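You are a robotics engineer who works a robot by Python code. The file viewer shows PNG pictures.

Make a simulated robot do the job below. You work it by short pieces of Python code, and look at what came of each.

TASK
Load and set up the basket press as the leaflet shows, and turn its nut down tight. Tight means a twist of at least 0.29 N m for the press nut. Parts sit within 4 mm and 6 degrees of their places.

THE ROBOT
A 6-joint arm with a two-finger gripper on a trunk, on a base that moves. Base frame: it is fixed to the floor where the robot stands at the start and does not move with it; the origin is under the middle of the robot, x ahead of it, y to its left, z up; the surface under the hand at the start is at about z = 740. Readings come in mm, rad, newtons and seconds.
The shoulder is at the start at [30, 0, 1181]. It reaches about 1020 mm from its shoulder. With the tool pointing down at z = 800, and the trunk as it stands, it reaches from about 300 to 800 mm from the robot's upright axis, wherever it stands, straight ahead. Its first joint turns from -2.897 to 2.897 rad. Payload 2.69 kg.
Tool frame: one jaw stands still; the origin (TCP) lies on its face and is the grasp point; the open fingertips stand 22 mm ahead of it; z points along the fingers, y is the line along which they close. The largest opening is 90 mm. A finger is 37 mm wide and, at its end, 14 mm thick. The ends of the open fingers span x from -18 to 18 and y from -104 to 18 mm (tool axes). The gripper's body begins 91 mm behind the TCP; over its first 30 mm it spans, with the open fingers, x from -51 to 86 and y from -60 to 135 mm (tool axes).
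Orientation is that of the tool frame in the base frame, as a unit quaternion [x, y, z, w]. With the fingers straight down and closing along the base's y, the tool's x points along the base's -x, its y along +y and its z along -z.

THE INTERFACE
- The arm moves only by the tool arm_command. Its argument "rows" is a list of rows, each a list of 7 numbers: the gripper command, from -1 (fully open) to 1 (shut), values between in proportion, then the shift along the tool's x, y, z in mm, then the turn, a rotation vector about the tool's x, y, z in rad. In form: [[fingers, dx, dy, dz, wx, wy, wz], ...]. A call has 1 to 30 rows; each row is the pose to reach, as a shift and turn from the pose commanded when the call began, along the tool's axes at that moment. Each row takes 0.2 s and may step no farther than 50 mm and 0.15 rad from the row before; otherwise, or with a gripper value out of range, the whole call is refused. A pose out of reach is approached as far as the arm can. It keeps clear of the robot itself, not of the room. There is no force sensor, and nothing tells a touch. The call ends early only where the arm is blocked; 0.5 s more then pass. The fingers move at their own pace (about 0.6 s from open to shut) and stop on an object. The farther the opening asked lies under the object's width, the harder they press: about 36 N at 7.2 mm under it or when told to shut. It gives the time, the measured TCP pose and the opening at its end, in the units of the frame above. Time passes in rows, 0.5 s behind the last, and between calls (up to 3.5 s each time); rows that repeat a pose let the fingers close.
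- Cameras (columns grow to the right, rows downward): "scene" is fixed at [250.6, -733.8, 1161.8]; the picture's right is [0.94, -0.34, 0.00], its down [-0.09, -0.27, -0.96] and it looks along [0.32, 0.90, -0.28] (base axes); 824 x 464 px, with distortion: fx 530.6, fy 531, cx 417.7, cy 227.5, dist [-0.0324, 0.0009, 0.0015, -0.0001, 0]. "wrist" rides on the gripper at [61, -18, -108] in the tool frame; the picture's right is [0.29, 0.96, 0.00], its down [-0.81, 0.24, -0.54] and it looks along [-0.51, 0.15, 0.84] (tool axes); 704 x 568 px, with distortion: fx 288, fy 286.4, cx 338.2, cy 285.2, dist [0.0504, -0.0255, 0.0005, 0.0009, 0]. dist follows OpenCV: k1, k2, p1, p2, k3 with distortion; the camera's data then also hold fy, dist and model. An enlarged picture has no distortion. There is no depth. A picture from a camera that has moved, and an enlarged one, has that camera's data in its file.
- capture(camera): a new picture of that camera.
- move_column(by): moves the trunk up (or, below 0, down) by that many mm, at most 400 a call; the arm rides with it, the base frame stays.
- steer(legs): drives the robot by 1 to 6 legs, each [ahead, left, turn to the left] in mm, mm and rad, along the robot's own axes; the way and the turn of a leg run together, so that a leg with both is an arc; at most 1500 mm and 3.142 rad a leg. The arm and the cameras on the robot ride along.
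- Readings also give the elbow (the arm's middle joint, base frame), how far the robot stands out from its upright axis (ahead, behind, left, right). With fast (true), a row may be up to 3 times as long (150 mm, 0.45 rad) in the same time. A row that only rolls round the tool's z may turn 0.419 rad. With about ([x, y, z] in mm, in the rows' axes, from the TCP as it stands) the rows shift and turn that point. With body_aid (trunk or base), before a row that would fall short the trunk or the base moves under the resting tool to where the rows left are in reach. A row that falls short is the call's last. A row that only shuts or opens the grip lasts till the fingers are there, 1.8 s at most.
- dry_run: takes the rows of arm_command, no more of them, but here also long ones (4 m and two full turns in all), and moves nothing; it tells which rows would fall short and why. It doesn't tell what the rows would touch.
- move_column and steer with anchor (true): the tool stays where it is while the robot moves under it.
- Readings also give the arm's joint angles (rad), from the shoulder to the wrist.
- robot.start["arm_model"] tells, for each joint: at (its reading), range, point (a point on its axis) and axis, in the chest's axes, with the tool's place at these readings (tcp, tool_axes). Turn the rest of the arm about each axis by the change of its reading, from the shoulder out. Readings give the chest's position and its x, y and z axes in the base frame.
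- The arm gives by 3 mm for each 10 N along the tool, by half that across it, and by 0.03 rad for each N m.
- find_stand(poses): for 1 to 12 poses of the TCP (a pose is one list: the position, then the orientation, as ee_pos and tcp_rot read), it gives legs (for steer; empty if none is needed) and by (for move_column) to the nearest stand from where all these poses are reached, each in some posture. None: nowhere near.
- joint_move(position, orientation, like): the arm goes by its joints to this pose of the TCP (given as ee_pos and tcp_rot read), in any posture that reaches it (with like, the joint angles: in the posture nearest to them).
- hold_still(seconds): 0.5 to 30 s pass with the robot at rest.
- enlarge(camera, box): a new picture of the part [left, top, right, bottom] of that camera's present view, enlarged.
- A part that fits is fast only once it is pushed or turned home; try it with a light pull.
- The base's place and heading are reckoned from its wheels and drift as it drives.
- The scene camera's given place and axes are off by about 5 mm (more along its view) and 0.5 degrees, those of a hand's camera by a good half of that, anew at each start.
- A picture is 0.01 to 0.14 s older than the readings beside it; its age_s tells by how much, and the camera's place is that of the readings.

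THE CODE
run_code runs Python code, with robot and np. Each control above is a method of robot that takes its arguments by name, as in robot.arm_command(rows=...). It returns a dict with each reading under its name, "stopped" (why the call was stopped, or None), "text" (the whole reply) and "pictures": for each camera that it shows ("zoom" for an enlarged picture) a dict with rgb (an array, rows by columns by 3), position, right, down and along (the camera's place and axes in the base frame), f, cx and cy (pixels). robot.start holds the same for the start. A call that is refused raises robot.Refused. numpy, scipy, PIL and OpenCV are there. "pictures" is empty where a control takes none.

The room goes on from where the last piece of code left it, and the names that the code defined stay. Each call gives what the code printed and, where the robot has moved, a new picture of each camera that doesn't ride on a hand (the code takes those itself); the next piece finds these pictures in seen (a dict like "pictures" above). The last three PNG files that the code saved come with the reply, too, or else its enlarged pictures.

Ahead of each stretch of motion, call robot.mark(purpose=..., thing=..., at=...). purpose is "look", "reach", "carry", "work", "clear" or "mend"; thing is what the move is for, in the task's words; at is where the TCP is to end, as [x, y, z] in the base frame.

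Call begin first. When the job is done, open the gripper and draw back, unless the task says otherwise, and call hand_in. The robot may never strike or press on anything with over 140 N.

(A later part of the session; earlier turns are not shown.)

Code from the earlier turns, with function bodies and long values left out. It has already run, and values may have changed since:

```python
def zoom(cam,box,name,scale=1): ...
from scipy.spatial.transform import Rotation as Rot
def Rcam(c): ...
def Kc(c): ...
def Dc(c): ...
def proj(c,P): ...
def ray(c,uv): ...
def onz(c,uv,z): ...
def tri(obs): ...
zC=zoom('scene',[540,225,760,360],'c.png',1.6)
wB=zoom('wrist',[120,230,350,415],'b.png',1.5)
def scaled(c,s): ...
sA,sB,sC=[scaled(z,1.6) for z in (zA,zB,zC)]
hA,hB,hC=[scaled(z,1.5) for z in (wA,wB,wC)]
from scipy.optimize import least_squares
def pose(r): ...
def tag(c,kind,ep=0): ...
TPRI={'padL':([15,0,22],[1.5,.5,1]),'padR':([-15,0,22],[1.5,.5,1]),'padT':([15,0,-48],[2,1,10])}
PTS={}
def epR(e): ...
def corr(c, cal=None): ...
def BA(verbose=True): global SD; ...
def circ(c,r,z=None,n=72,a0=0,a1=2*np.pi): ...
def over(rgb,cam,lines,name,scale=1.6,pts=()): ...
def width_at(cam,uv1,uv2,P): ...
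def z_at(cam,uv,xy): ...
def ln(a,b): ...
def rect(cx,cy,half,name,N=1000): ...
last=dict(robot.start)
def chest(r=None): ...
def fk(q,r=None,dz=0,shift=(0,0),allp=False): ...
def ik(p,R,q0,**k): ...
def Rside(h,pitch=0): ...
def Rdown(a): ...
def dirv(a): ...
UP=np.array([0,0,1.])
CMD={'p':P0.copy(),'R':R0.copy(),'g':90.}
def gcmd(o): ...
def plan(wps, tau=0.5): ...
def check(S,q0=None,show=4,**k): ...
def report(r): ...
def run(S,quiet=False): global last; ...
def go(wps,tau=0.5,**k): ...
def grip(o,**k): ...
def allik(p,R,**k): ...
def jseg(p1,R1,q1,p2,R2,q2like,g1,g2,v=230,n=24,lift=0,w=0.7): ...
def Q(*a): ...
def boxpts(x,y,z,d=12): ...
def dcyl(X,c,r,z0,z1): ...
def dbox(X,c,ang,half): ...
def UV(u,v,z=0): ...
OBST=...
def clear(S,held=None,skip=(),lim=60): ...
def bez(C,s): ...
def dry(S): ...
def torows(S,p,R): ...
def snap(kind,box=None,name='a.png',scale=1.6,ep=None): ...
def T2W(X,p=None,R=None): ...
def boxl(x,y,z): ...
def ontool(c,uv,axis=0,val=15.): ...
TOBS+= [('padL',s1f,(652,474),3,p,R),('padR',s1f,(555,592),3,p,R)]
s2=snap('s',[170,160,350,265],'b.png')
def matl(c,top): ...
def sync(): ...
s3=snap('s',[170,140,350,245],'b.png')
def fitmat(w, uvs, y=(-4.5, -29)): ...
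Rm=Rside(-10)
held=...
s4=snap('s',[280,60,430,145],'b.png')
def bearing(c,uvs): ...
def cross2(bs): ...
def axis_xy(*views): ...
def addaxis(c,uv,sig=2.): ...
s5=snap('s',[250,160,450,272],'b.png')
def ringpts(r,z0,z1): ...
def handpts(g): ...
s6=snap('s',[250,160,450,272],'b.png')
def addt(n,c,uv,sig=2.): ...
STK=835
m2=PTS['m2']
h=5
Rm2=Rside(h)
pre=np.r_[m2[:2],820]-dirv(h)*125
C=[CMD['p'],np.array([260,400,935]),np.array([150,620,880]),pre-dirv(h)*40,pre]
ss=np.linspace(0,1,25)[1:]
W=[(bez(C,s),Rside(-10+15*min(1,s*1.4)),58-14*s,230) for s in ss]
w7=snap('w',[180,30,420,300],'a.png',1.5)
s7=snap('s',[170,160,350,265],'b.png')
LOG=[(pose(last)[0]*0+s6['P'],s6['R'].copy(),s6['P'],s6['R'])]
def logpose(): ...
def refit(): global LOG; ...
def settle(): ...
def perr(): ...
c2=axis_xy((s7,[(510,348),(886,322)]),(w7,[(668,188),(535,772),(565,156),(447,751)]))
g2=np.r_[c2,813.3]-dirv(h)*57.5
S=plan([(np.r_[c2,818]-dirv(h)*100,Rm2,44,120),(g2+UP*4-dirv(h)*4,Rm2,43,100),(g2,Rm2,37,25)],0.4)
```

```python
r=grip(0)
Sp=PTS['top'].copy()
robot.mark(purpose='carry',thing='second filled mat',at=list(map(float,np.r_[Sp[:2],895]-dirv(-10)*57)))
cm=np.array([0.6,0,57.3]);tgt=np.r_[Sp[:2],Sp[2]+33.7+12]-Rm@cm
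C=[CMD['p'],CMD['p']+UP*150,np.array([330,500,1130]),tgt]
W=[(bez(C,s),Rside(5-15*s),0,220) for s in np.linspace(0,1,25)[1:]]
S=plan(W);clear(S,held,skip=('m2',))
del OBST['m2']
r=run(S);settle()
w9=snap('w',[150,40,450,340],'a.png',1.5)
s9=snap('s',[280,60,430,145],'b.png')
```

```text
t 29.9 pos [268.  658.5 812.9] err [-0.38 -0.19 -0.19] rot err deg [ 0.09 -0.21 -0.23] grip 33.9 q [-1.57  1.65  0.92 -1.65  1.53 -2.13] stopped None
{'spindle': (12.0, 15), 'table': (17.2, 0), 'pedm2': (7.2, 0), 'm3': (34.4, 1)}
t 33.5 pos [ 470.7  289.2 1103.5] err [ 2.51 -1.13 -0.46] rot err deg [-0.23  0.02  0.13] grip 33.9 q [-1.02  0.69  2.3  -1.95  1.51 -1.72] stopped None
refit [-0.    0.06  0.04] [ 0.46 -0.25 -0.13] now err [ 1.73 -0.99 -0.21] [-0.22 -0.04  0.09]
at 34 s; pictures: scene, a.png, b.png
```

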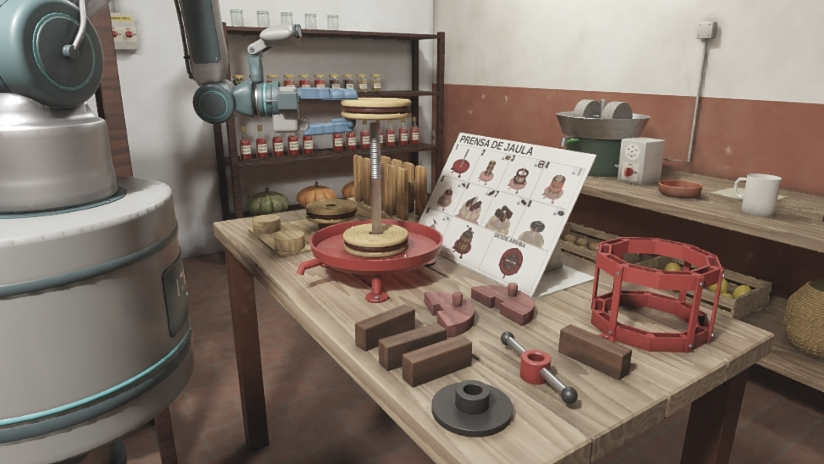

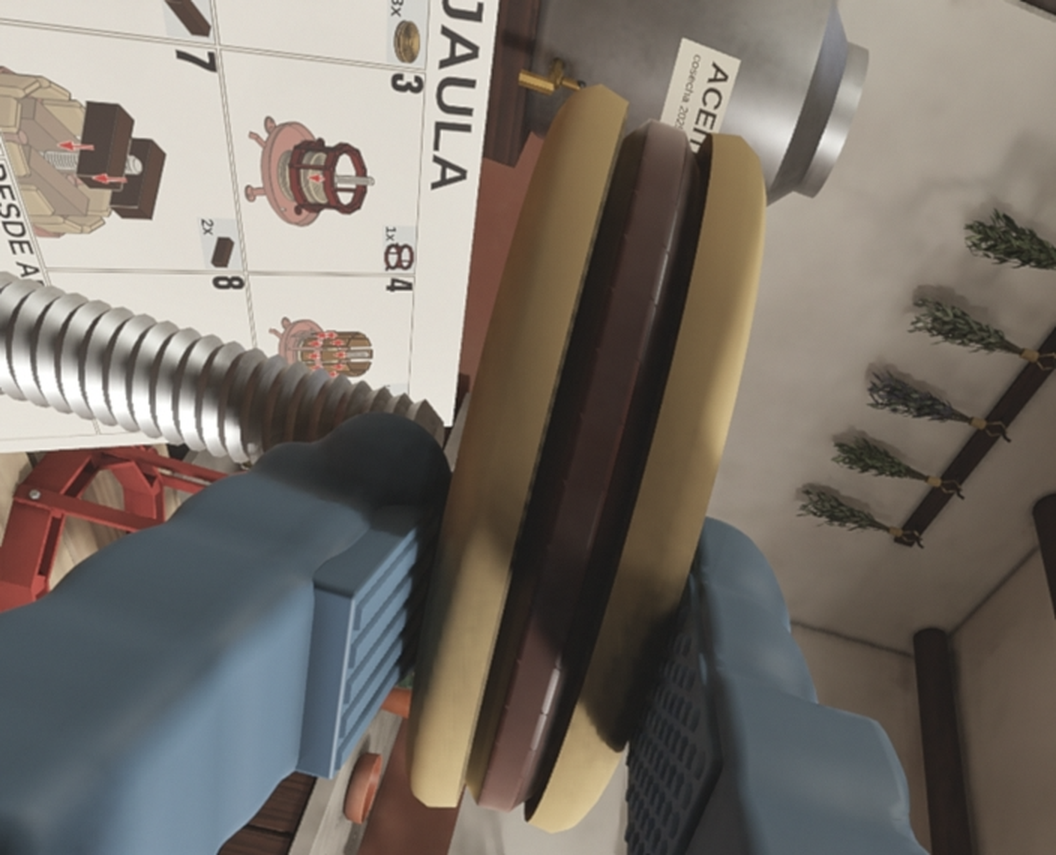

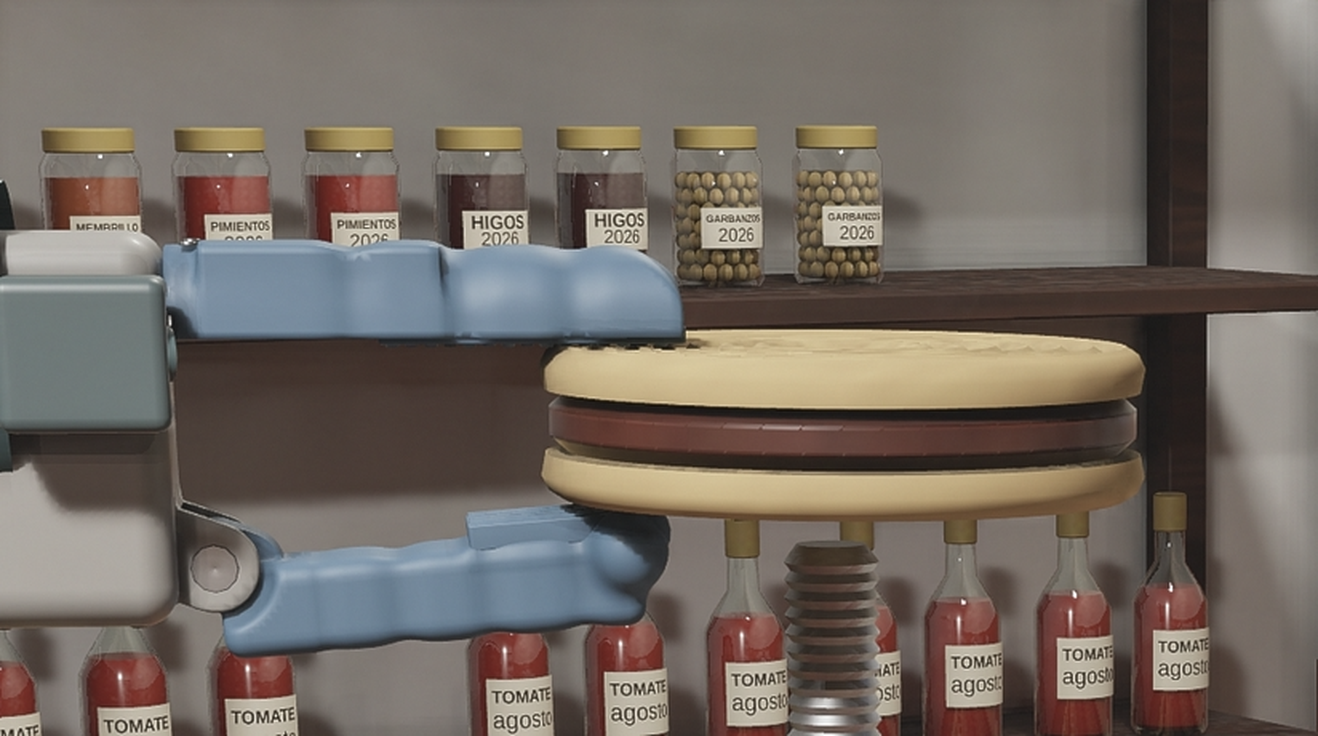

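```python
sp=axis_xy((s9,[(785,562),(878,562),(788,712),(882,712)]),(w9,[(15,276),(0,385),(228,343),(207,455)]))
mt=axis_xy((s9,[(543,381),(1145,372),(542,466),(1145,466)]),(w9,[(725,134),(550,831),(597,85),(435,808)]))
print(sp,mt,sp-mt)
addt('hinge',s9,(212,569));addaxis(w9,(8,331),3);addaxis(w9,(218,399),3)
d=np.r_[sp-mt,0]*0.85;p0=CMD['p']+d
low=np.r_[p0[:2],835+67+1]
r=go([(p0-UP*4,Rm,0,30),(p0-UP*30,Rm,0,50),(low,Rm,0,130)],0.4);settle()
s10=snap('s',[250,160,450,272],'b.png')
```

```text
[524.63 278.97] [528.12 277.82] [-3.48  1.16]
t 36.3 pos [465.2 291.5 903.3] err [-0.8   0.33  0.3 ] rot err deg [-0.01 -0.11  0.02] grip 33.9 q [-1.03  1.23  2.05 -1.94  1.62 -1.45] stopped None
refit [-0.   -0.03 -0.  ] [-0.21  0.08  0.06] now err [-0.58  0.26  0.17] [-0.01 -0.09  0.02]
at 36 s; pictures: scene, b.png
```

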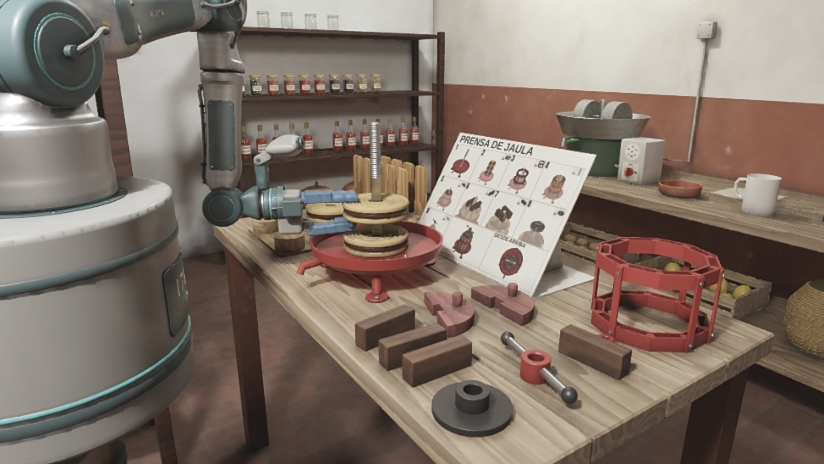

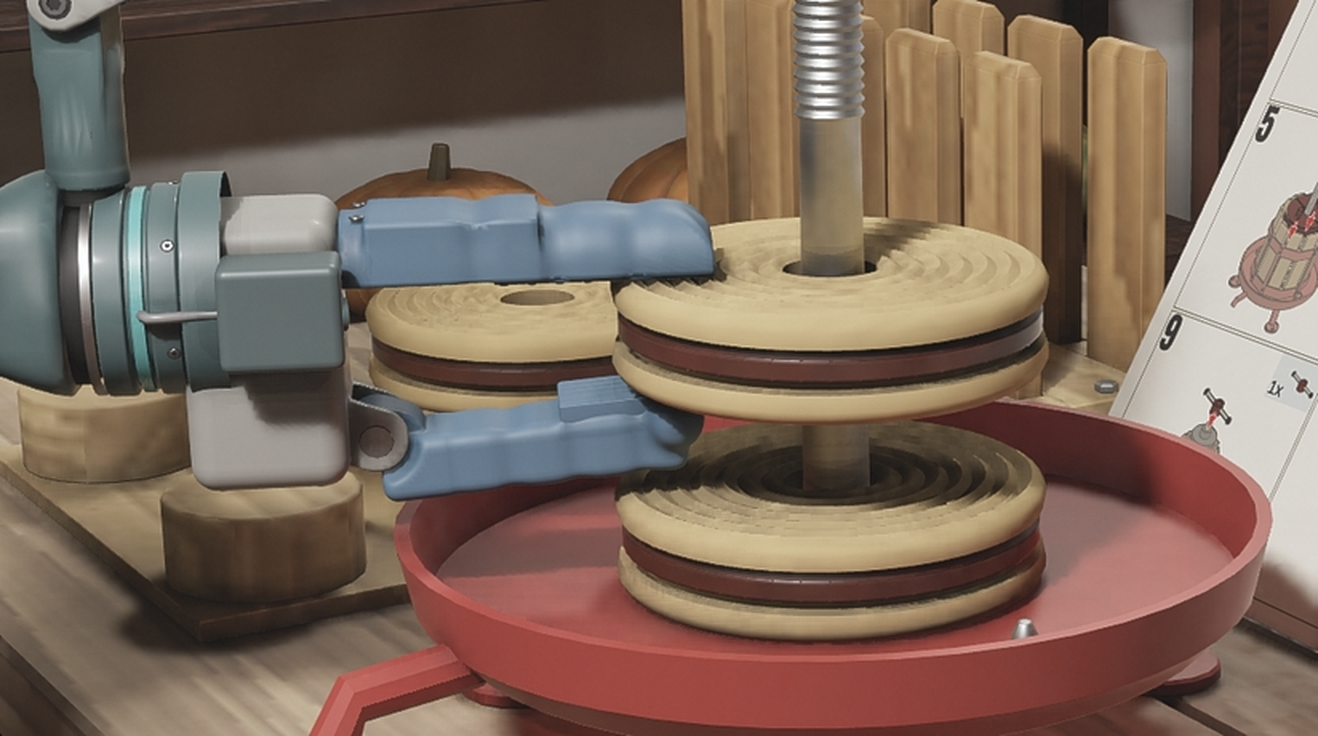

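```python
p0=CMD['p'].copy()
robot.mark(purpose='clear',thing='second filled mat',at=list(map(float,p0-dirv(-10)*65+UP*6)))
S=[(p0,Rm,39.5)]*2;CMD['g']=39.5
S+=plan([(p0-dirv(-10)*65+UP*6,Rm,39.5,80)],0.4)
r=run(S);settle();STK=869
s11=snap('s',[250,160,450,272],'b.png')
addt('hinge',s10,(378,440));BA()
print(PTS['boardc'],PTS['m3'],PTS['Cb'],PTS['top'])
print(onz(corr(hC),[(440,452),(593,102),(880,322)],PTS['boardc'][2]))
```

```text
t 39.0 pos [401.2 302.8 908.5] err [-0.57  0.27 -0.63] rot err deg [-0.18 -0.04 -0.04] grip 39.4 q [-1.19  1.22  2.1  -1.77  1.61 -1.4 ] stopped None
refit [-0.02 -0.   -0.01] [-0.12  0.06 -0.13] now err [-0.43  0.22 -0.54] [-0.16 -0.04 -0.03]
scene [ 0.59 -0.01  0.16] [ 1.37 -0.35 -8.8 ] sd [0.08 0.08 0.04] [1.26 1.55 2.54]
wrist [0.   0.02 0.03] [-2.26  1.51 -1.79] sd [0.07 0.08 0.08] [0.89 0.65 0.73]
rms 0.49748802234339234 0.8538187388352473
  big ax0 w (12, 333) [-1.4   7.67]
[337.62 443.77 749.44] [491.57 617.97 811.43] [ 451.11 -115.56  739.52] [ 524.19  280.62 1058.33]
[[560.02 502.69 749.44]
 [339.26 443.93 749.44]
 [393.2  718.84 749.44]]
at 39 s; pictures: scene, b.png
```

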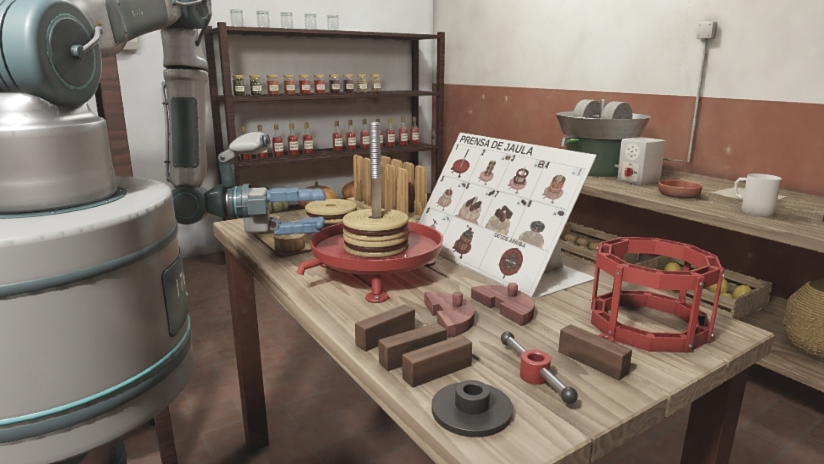

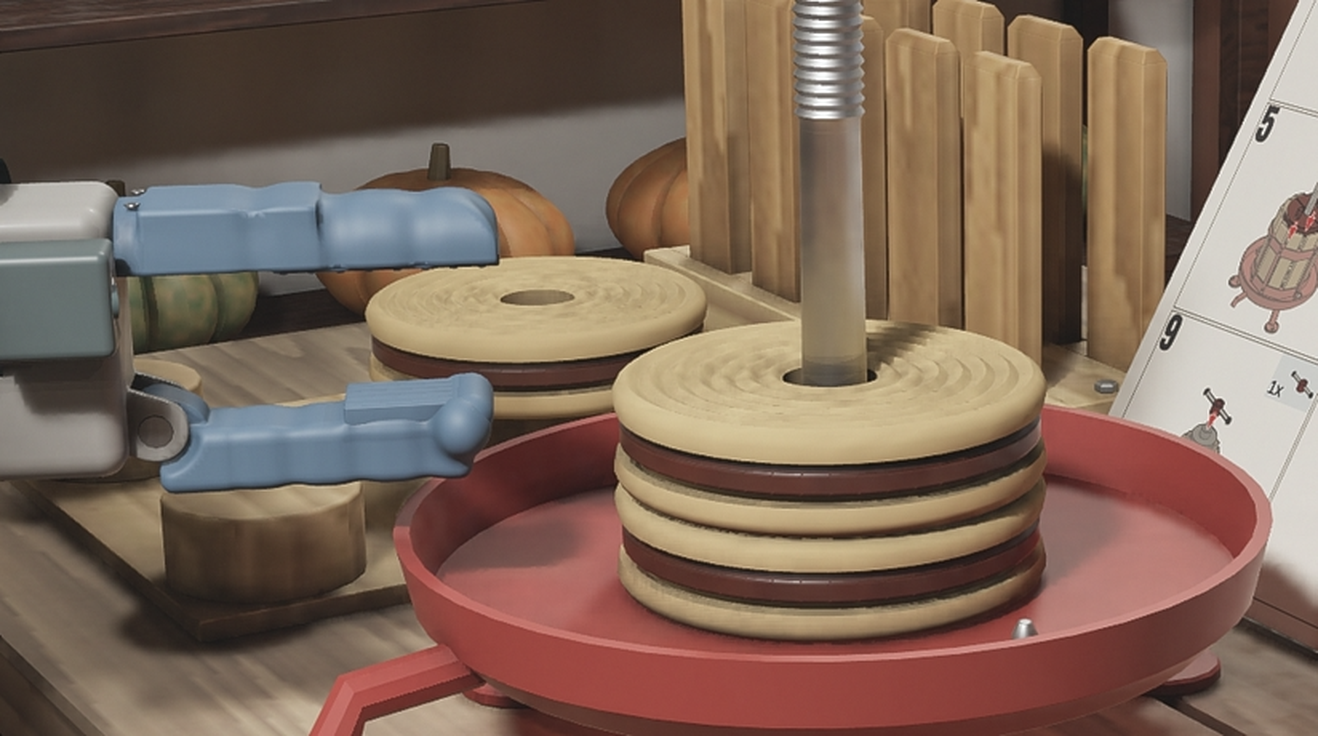

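```python
OBST['board']=lambda X:dbox(X,UV(550,479,745),14,[115,130,4.4])
for n in('m1','m2','m3'): OBST['ped'+n]=lambda X,n=n:dcyl(X,PTS[n],36,745,779.5)
OBST['m3']=lambda X:dcyl(X,PTS['m3'],68,779,813)
m3=PTS['m3'].copy();m3[1]-=1;h=14;Rm3=Rside(h,3)
pre=np.r_[m3[:2],823]-dirv(h)*100
C=[CMD['p'],np.array([375,420,915]),np.array([370,590,915]),pre+UP*40-dirv(h)*8,pre]
W=[(bez(C,s),Rside(-10+24*min(1,s*1.6),3*min(1,s*1.6)),39.5,200) for s in np.linspace(0,1,25)[1:]]
S=plan(W);check(S,show=4);clear(S)
clear([(np.r_[m3[:2],817.5]-dirv(h)*d,Rm3,39.5) for d in(90,75,58)])
```

```text
0 [400. 310. 909.] [-1.2   1.21  2.09 -1.78  1.6  -1.41] err 0.0 elbow [ 173.  370. 1285.] wrist [165. 349. 910.]
4 [383. 436. 909.] [-1.31  1.21  1.89 -1.84  1.54 -1.61] err 0.0 elbow [ 131.  384. 1287.] wrist [145. 435. 915.]
8 [384. 569. 871.] [-1.34  1.33  1.58 -2.01  1.42 -1.77] err 0.0 elbow [ 123.  395. 1239.] wrist [152. 515. 883.]
11 [395. 593. 823.] [-1.33  1.47  1.39 -2.03  1.39 -1.82] err 0.0 elbow [ 129.  398. 1184.] wrist [164. 535. 835.]
rows 12 worst 0.0 max joint step 0.1
{'tray': (13.0, 0), 'table': (9.2, 11), 'pedm1': (23.6, 8), 'pedm2': (17.6, 11), 'm3': (13.6, 11), 'pedm3': (49.4, 11), 'stack': (40.1, 0), 'board': (1.8, 11)}
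{'table': (3.7, 0), 'pedm1': (24.8, 2), 'pedm2': (5.2, 2), 'm3': (1.4, 2), 'pedm3': (7.3, 2), 'board': (-3.7, 0)}
at 39 s; pictures: none, as the robot has not moved
```

```python
robot.mark(purpose='reach',thing='third filled mat',at=list(map(float,np.r_[m3[:2],817]-dirv(h)*58)))
r=run(S);settle()
w12=snap('w',[150,30,420,320],'a.png',1.5)
s12=snap('s',[235,180,365,255],'b.png')
over(w12['img'],w12,matl(m3,812.5)+[circ(m3,35.6,749)],'a.png',1)
```

```text
t 41.8 pos [394.5 592.9 822.5] err [-0.04  0.12 -0.5 ] rot err deg [-0.16 -0.48 -0.21] grip 39.4 q [-1.33  1.47  1.39 -2.03  1.4  -1.83] stopped None
refit [-0.03 -0.03 -0.02] [-0.03  0.03 -0.11] now err [-0.1   0.14 -0.34] [-0.13 -0.45 -0.19]
at 42 s; pictures: scene, b.png, a.png
```

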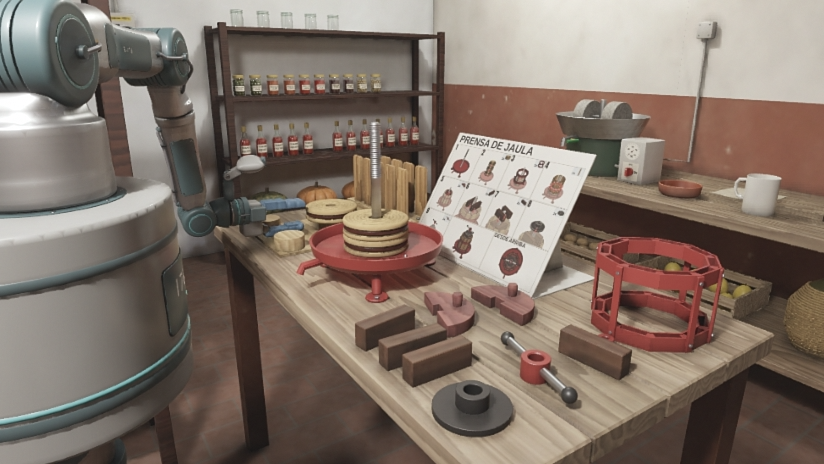

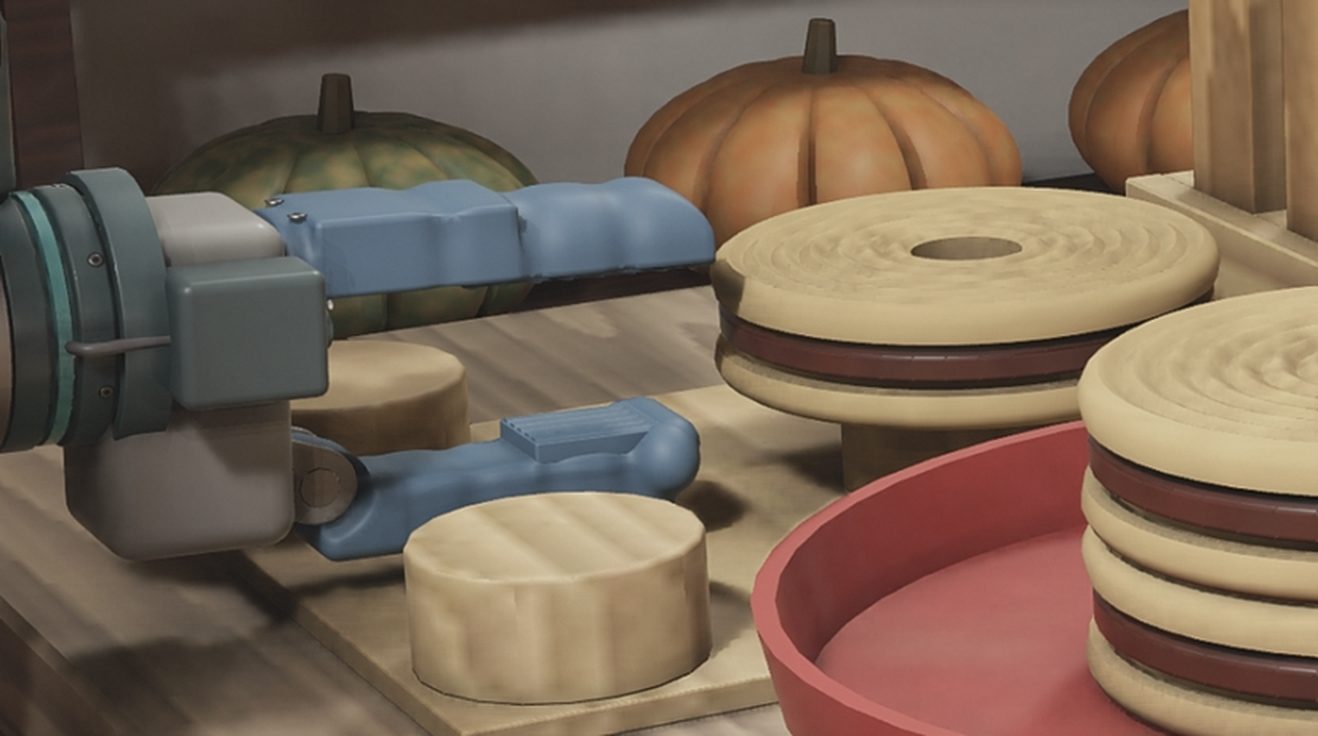

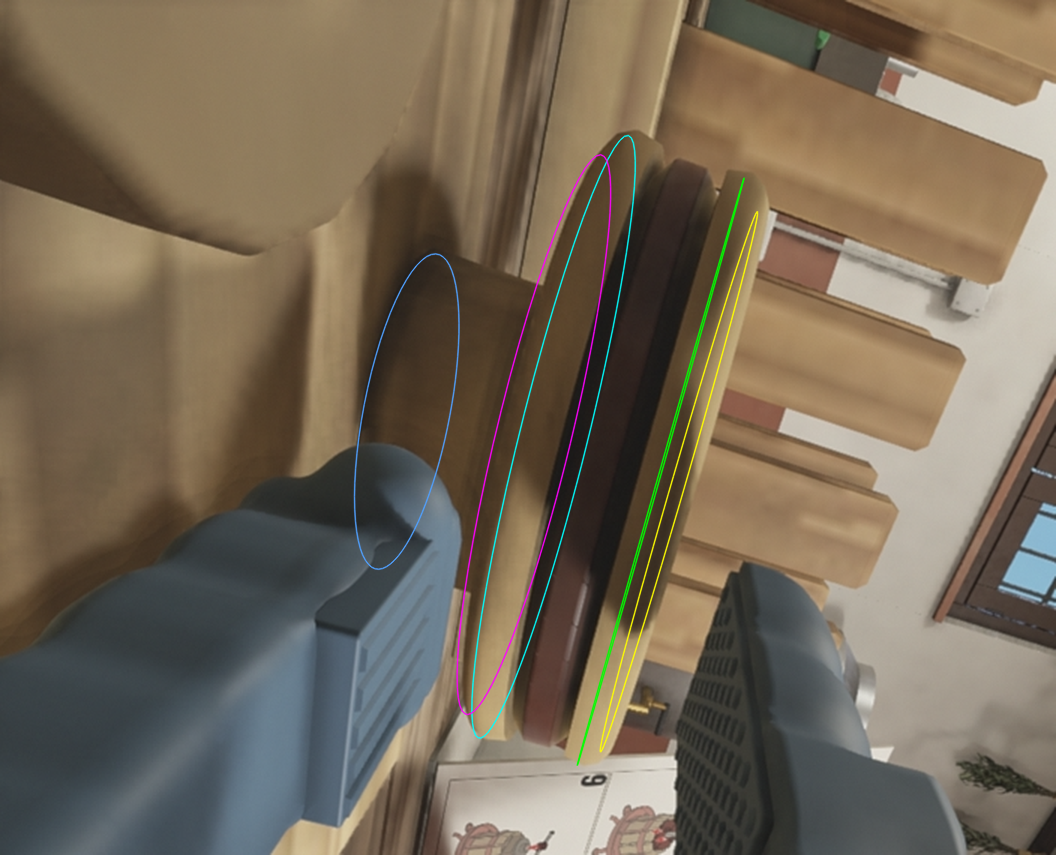

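```python
c3=axis_xy((s12,[(712,285),(1219,255)]),(w12,[(742,170),(585,768),(632,130),(492,742)]));print(c3,m3)
g3=np.r_[c3,818.6]-dirv(h)*58
r=go([(g3-dirv(h)*33,Rm3,39.5,50),(g3,Rm3,39.5,55)],0.3);settle()
s13=snap('s',[235,180,365,255],'b.png')
w13=snap('w',[150,30,420,320],'a.png',1.5)
```

```text
[491.39 617.43] [491.57 616.97 811.43]
t 43.4 pos [437.2 603.4 819.6] err [ 2.08 -0.    1.  ] rot err deg [-0.17 -0.36 -0.2 ] grip 39.4 q [-1.26  1.5   1.3  -2.08  1.35 -1.87] stopped None
refit [-0.01 -0.04 -0.03] [ 0.18 -0.    0.12] now err [1.79 0.03 0.85] [-0.16 -0.33 -0.17]
at 43 s; pictures: scene, b.png, a.png
```

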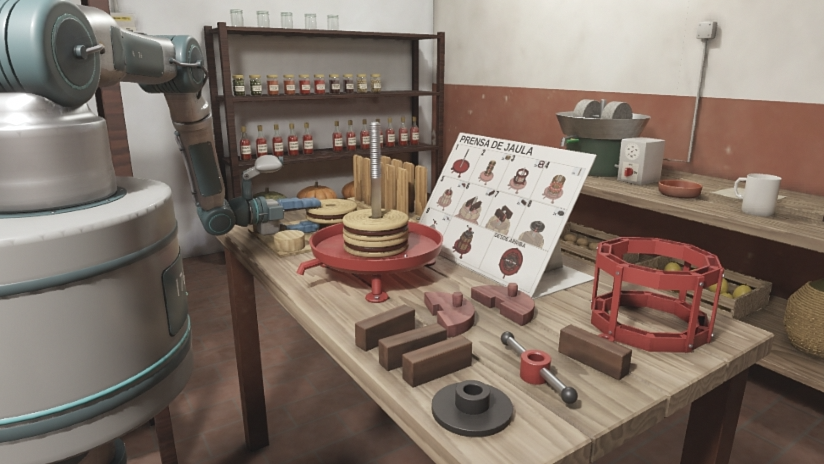

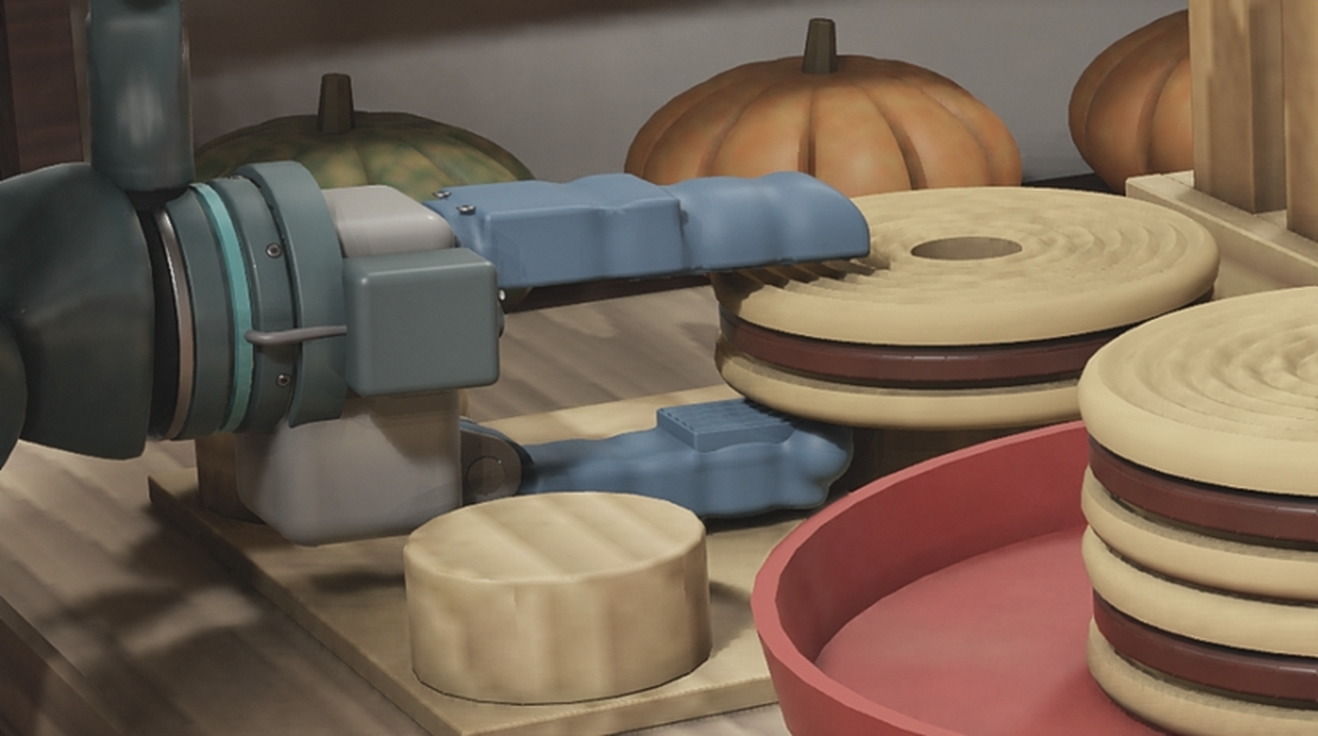

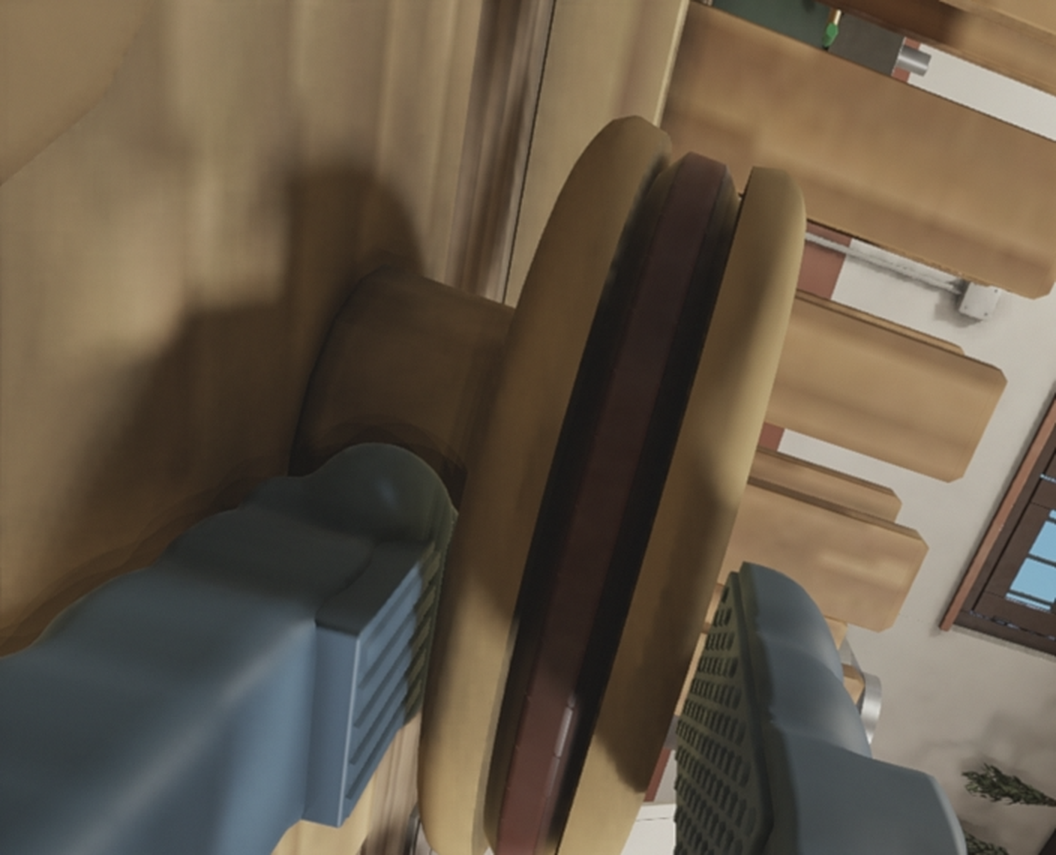

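```python
p0=CMD['p'].copy();R3=CMD['R'].copy()
r=run([(p0,R3,36),(p0,R3,32),(p0,R3,0),(p0,R3,0)])
p,R=pose(last);print(R.T@(np.r_[c3,814]-p))
assert 31<last['grip_width']<36
Sp=PTS['top'].copy()
robot.mark(purpose='carry',thing='third filled mat',at=list(map(float,np.r_[Sp[:2],934]-dirv(-10)*57)))
cm=np.array([0.4,0,56.6]);tgt=np.r_[Sp[:2],Sp[2]+33.7+12]-Rm@cm+np.array([-1.2,0.6,0])
C=[p0,p0+UP*200,np.array([440,520,1135]),tgt]
W=[(bez(C,s),Rside(14-24*np.clip((s-.15)/.8,0,1),3*(1-np.clip((s-.15)/.5,0,1))),0,210) for s in np.linspace(0,1,25)[1:]]
S=plan(W);clear(S,held,skip=('m3',))
del OBST['m3']
r=run(S);settle()
w14=snap('w',[150,40,450,340],'a.png',1.5)
s14=snap('s',[280,60,430,145],'b.png')
```

```text
t 44.6 pos [436.8 603.4 819.3] err [1.39 0.03 0.55] rot err deg [-0.14 -0.03 -0.01] grip 33.8 q [-1.26  1.5   1.3  -2.08  1.35 -1.87] stopped None
[ 0.46 -2.38 56.56]
{'spindle': (12.0, 15), 'table': (16.7, 0), 'pedm1': (26.2, 0), 'pedm2': (14.1, 0), 'pedm3': (10.4, 0), 'board': (9.3, 0)}
t 48.5 pos [ 467.5  291.2 1104.2] err [0.32 0.54 0.17] rot err deg [ 0.05 -0.06 -0.26] grip 33.8 q [-1.03  0.69  2.29 -1.93  1.51 -1.72] stopped None
refit [-0.   -0.   -0.01] [0.05 0.06 0.02] now err [0.31 0.48 0.13] [ 0.06 -0.06 -0.25]
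at 48 s; pictures: scene, a.png, b.png
```

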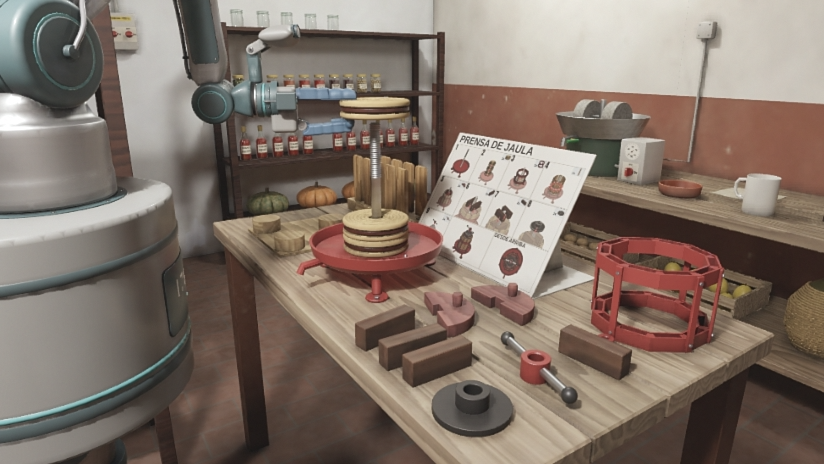

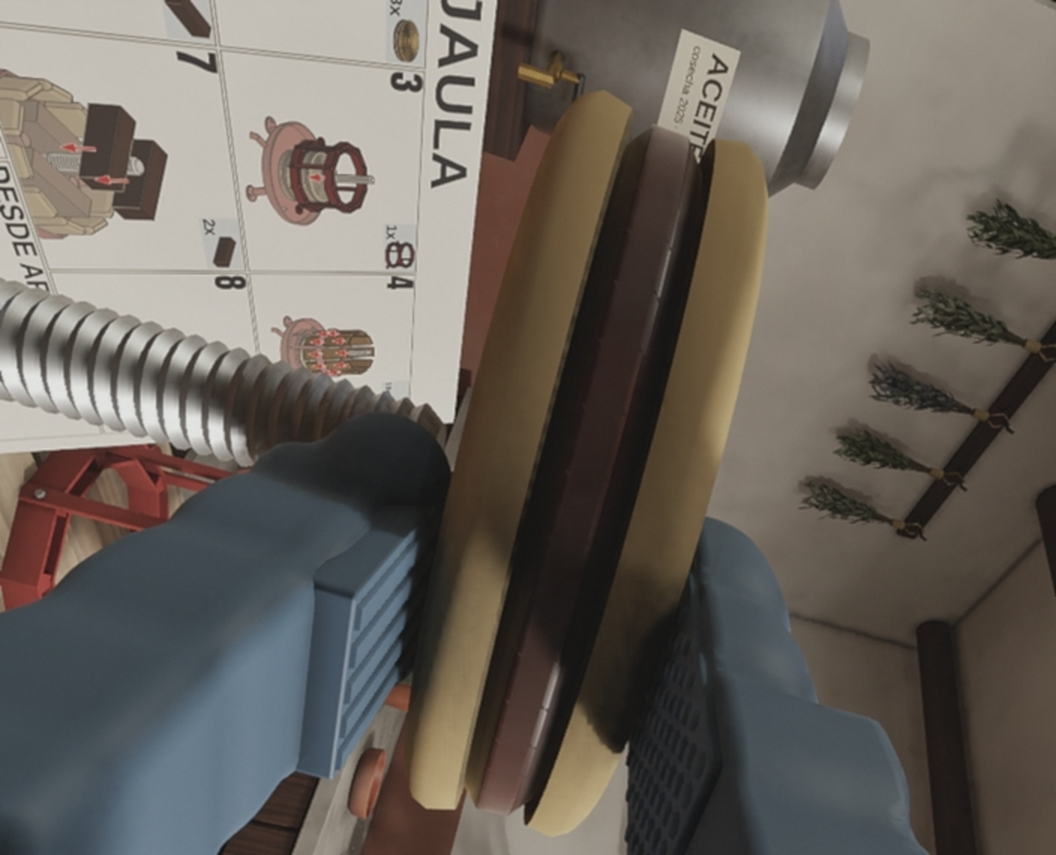

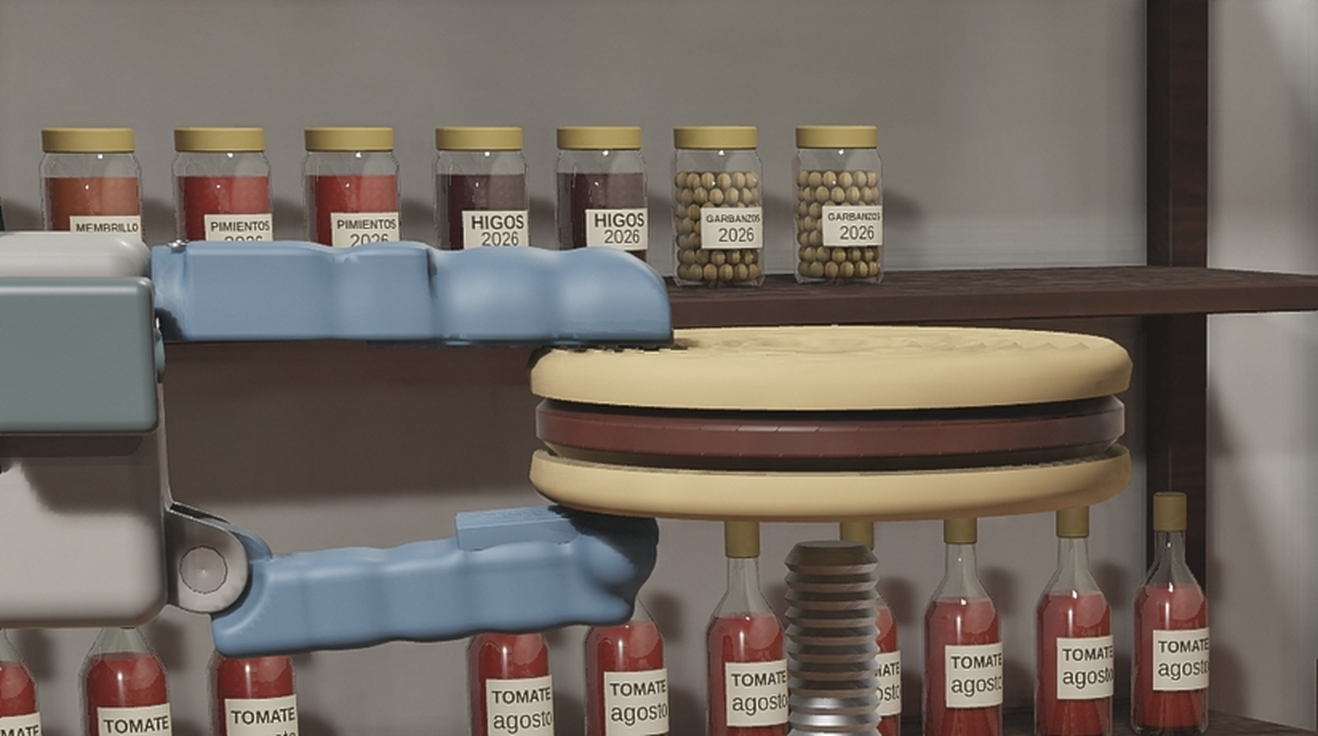

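```python
sp=axis_xy((s14,[(785,562),(878,562),(788,712),(882,712)]),(w14,[(20,283),(3,388),(228,346),(205,456)]))
mt=axis_xy((s14,[(531,385),(1132,370),(529,470),(1132,464)]),(w14,[(730,139),(552,836),(598,91),(436,810)]))
print(sp,mt,sp-mt)
addt('hinge',s14,(202,570));addaxis(w14,(11,335),3);addaxis(w14,(216,401),3)
d=np.r_[sp-mt,0]*0.8;p0=CMD['p']+d+np.array([.8,0,0])
low=np.r_[p0[:2],903+33.7]
r=go([(p0-UP*4,Rm,0,30),(p0-UP*30,Rm,0,50),(low,Rm,0,130)],0.4);settle()
p0=CMD['p'].copy()
robot.mark(purpose='clear',thing='third filled mat',at=list(map(float,p0-dirv(-10)*65+UP*6)))
S=[(p0,Rm,39.5)]*2;CMD['g']=39.5
S+=plan([(p0-dirv(-10)*65+UP*6,Rm,39.5,80)],0.4)
r=run(S);settle();STK=903
s15=snap('s',[270,160,470,272],'b.png')
w15=snap('w',None,'a.png',1.5)
```

```text
[524.71 280.48] [525.46 280.14] [-0.75  0.33]
t 51.1 pos [467.  291.6 936.2] err [-0.39  0.62 -0.5 ] rot err deg [ 0.17 -0.07 -0.27] grip 33.8 q [-1.02  1.14  2.1  -1.94  1.61 -1.47] stopped None
refit [ 0.02 -0.01 -0.02] [-0.05  0.06 -0.06] now err [-0.29  0.59 -0.41] [ 0.15 -0.07 -0.26]
t 53.4 pos [403.1 300.9 941. ] err [-0.18 -1.4  -1.61] rot err deg [-0.01 -0.11 -0.21] grip 39.3 q [-1.19  1.13  2.16 -1.77  1.6  -1.42] stopped None
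refit [ 0.01 -0.01 -0.02] [-0.02 -0.11 -0.13] now err [-0.13 -1.28 -1.47] [-0.02 -0.1  -0.2 ]
at 53 s; pictures: scene, b.png, a.png
```

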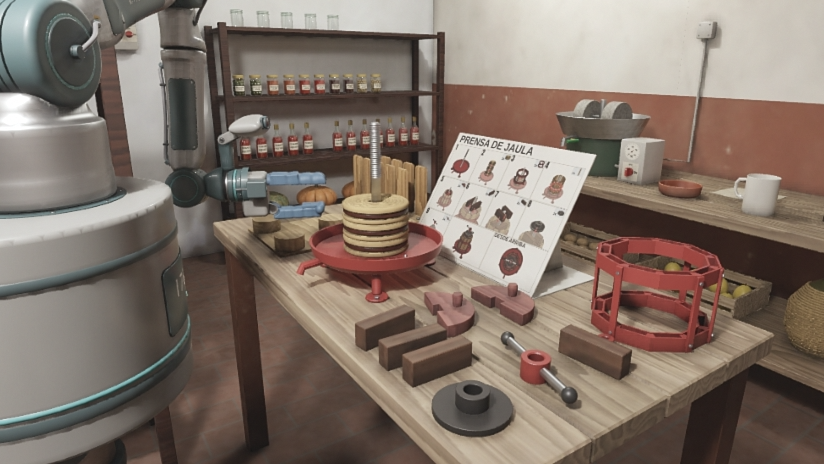

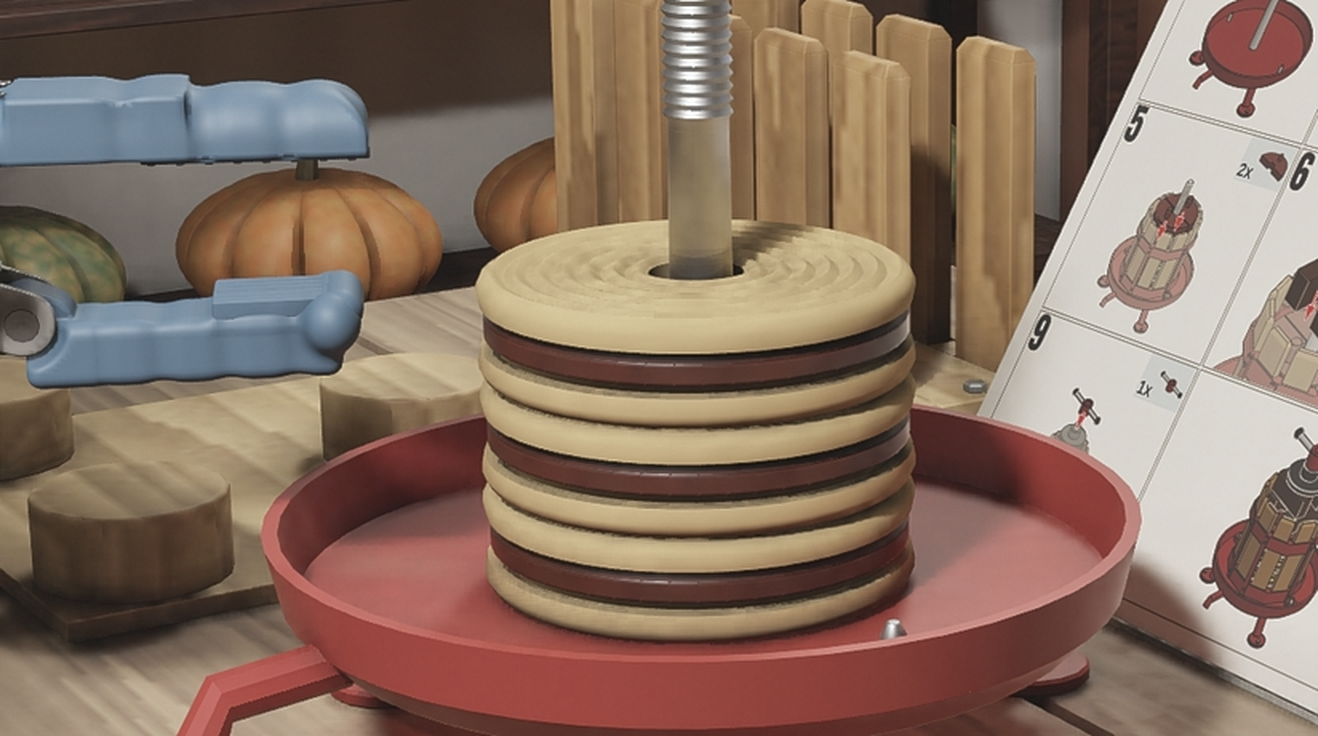

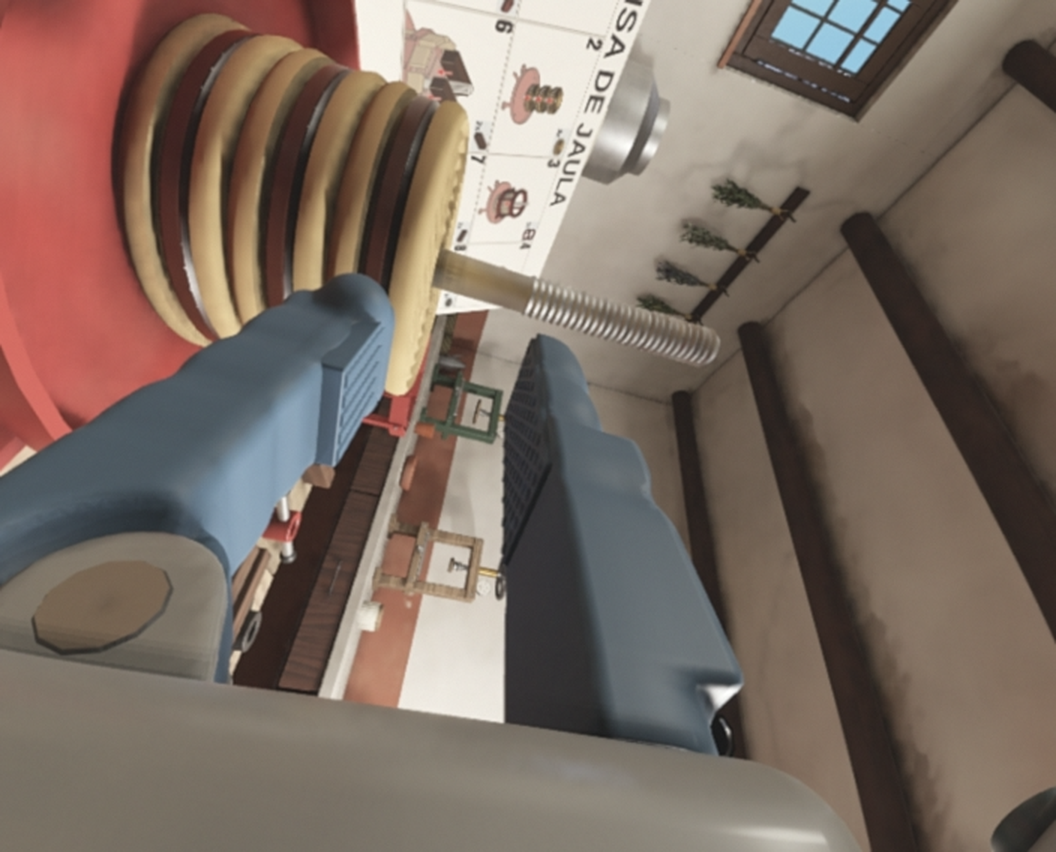

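```python
addt('hinge',s15,(22,326));BA(False)
C18=np.cos(np.radians(18))
def cage_v(c,yaw,k,ap,z): return np.r_[c[:2],0]+dirv(yaw+36*k)*ap/C18+UP*z
# vertex index 0 = near lug; k counts anticlockwise
ob=[(sC,1,'o','t',(704,268)),(sC,1,'o','tb',(697,351)),(sC,1,'o','bt',(655,612)),(sC,1,'o','b',(648,686)),(sC,-1,'o','b',(331,530)),(sC,-1,'o','bt',(336,460)),
(sC,4,'o','t',(1019,166)),(sC,6,'o','t',(684,70)),(sC,6,'i','t',(683,87)),(sC,6,'i','tb',(675,156)),(sC,5,'i','tb',(832,189)),(sC,7,'i','tb',(529,152)),(sC,7,'i','t',(535,86)),(sC,6,'i','b',(636,445)),
(hB,-1,'o','t',(440,490)),(hB,-1,'o','tb',(459,457)),(hB,-1,'o','b',(531,311)),(hB,1,'o','b',(294,298)),(hB,1,'o','t',(158,484)),(hB,6,'o','t',(495,749)),(hB,4,'o','t',(238,736))]
def fc(x):
    Z={'t':x[5],'tb':x[6],'bt':x[7],'b':x[8]};A={'o':x[3],'i':x[4]}
    return np.concatenate([proj(corr(c),cage_v(x[:2],x[2],k,A[a],Z[z]))[0]-uv for c,k,a,z,uv in ob])
s=least_squares(fc,[890,-105,188,92.8,72.8,868,842,766,740],loss='soft_l1');print(s.x);print(fc(s.x).reshape(-1,2).T)
cg=s.x
def cagel(c,yaw,z0,Rr=None):
    L=[np.array([cage_v(c,yaw,k,a,z0+z) for k in range(11)]) for a,z in[(cg[3],cg[5]-cg[8]),(cg[4],cg[5]-cg[8]),(cg[3],0),(cg[3],cg[7]-cg[8])]]
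    L+=[circ(np.r_[c[:2],0]+dirv(yaw+a)*110.8,6,z0+8) for a in(0,180)];return L
over(zC['rgb'],sC,cagel(cg[:2],cg[2],cg[8]),'a.png');over(wB['rgb'],hB,cagel(cg[:2],cg[2],cg[8]),'b.png',1.5)
for n in('lug','pinL','pinR','top','cb1','cb2'):print(n,PTS[n])
d=PTS['pinL']-PTS['pinR'];print(np.degrees(np.arctan2(d[1],d[0])),np.linalg.norm(d))
```

```text
[903.72 -98.92 192.71  92.43  73.9  867.49 843.15 761.89 737.81]
[[ 2.54 -2.35  1.45 -2.45  0.07  2.47  0.54 -0.7   2.25  0.46 -1.98 -0.2   2.47 -1.29 -0.09  1.47  3.37  0.51 -8.1  -3.26  3.65]
 [ 2.2   0.1  -0.86 -0.64  0.86  2.95  1.77 -0.33 -0.54 -0.46 -1.23  0.08 -2.81 -1.94  4.83 -2.17  0.07 -0.57 -4.15 -1.75  0.05]]
lug [ 794.39 -123.03  746.91]
pinL [497.79 389.6  816.74]
pinR [551.67 172.46 816.78]
top [ 524.4   280.66 1058.31]
cb1 [ 804.66 -121.2   855.93]
cb2 [ 804.66 -121.23  752.31]
103.93409679724039 223.72370500764825
at 53 s; pictures: a.png, b.png
```

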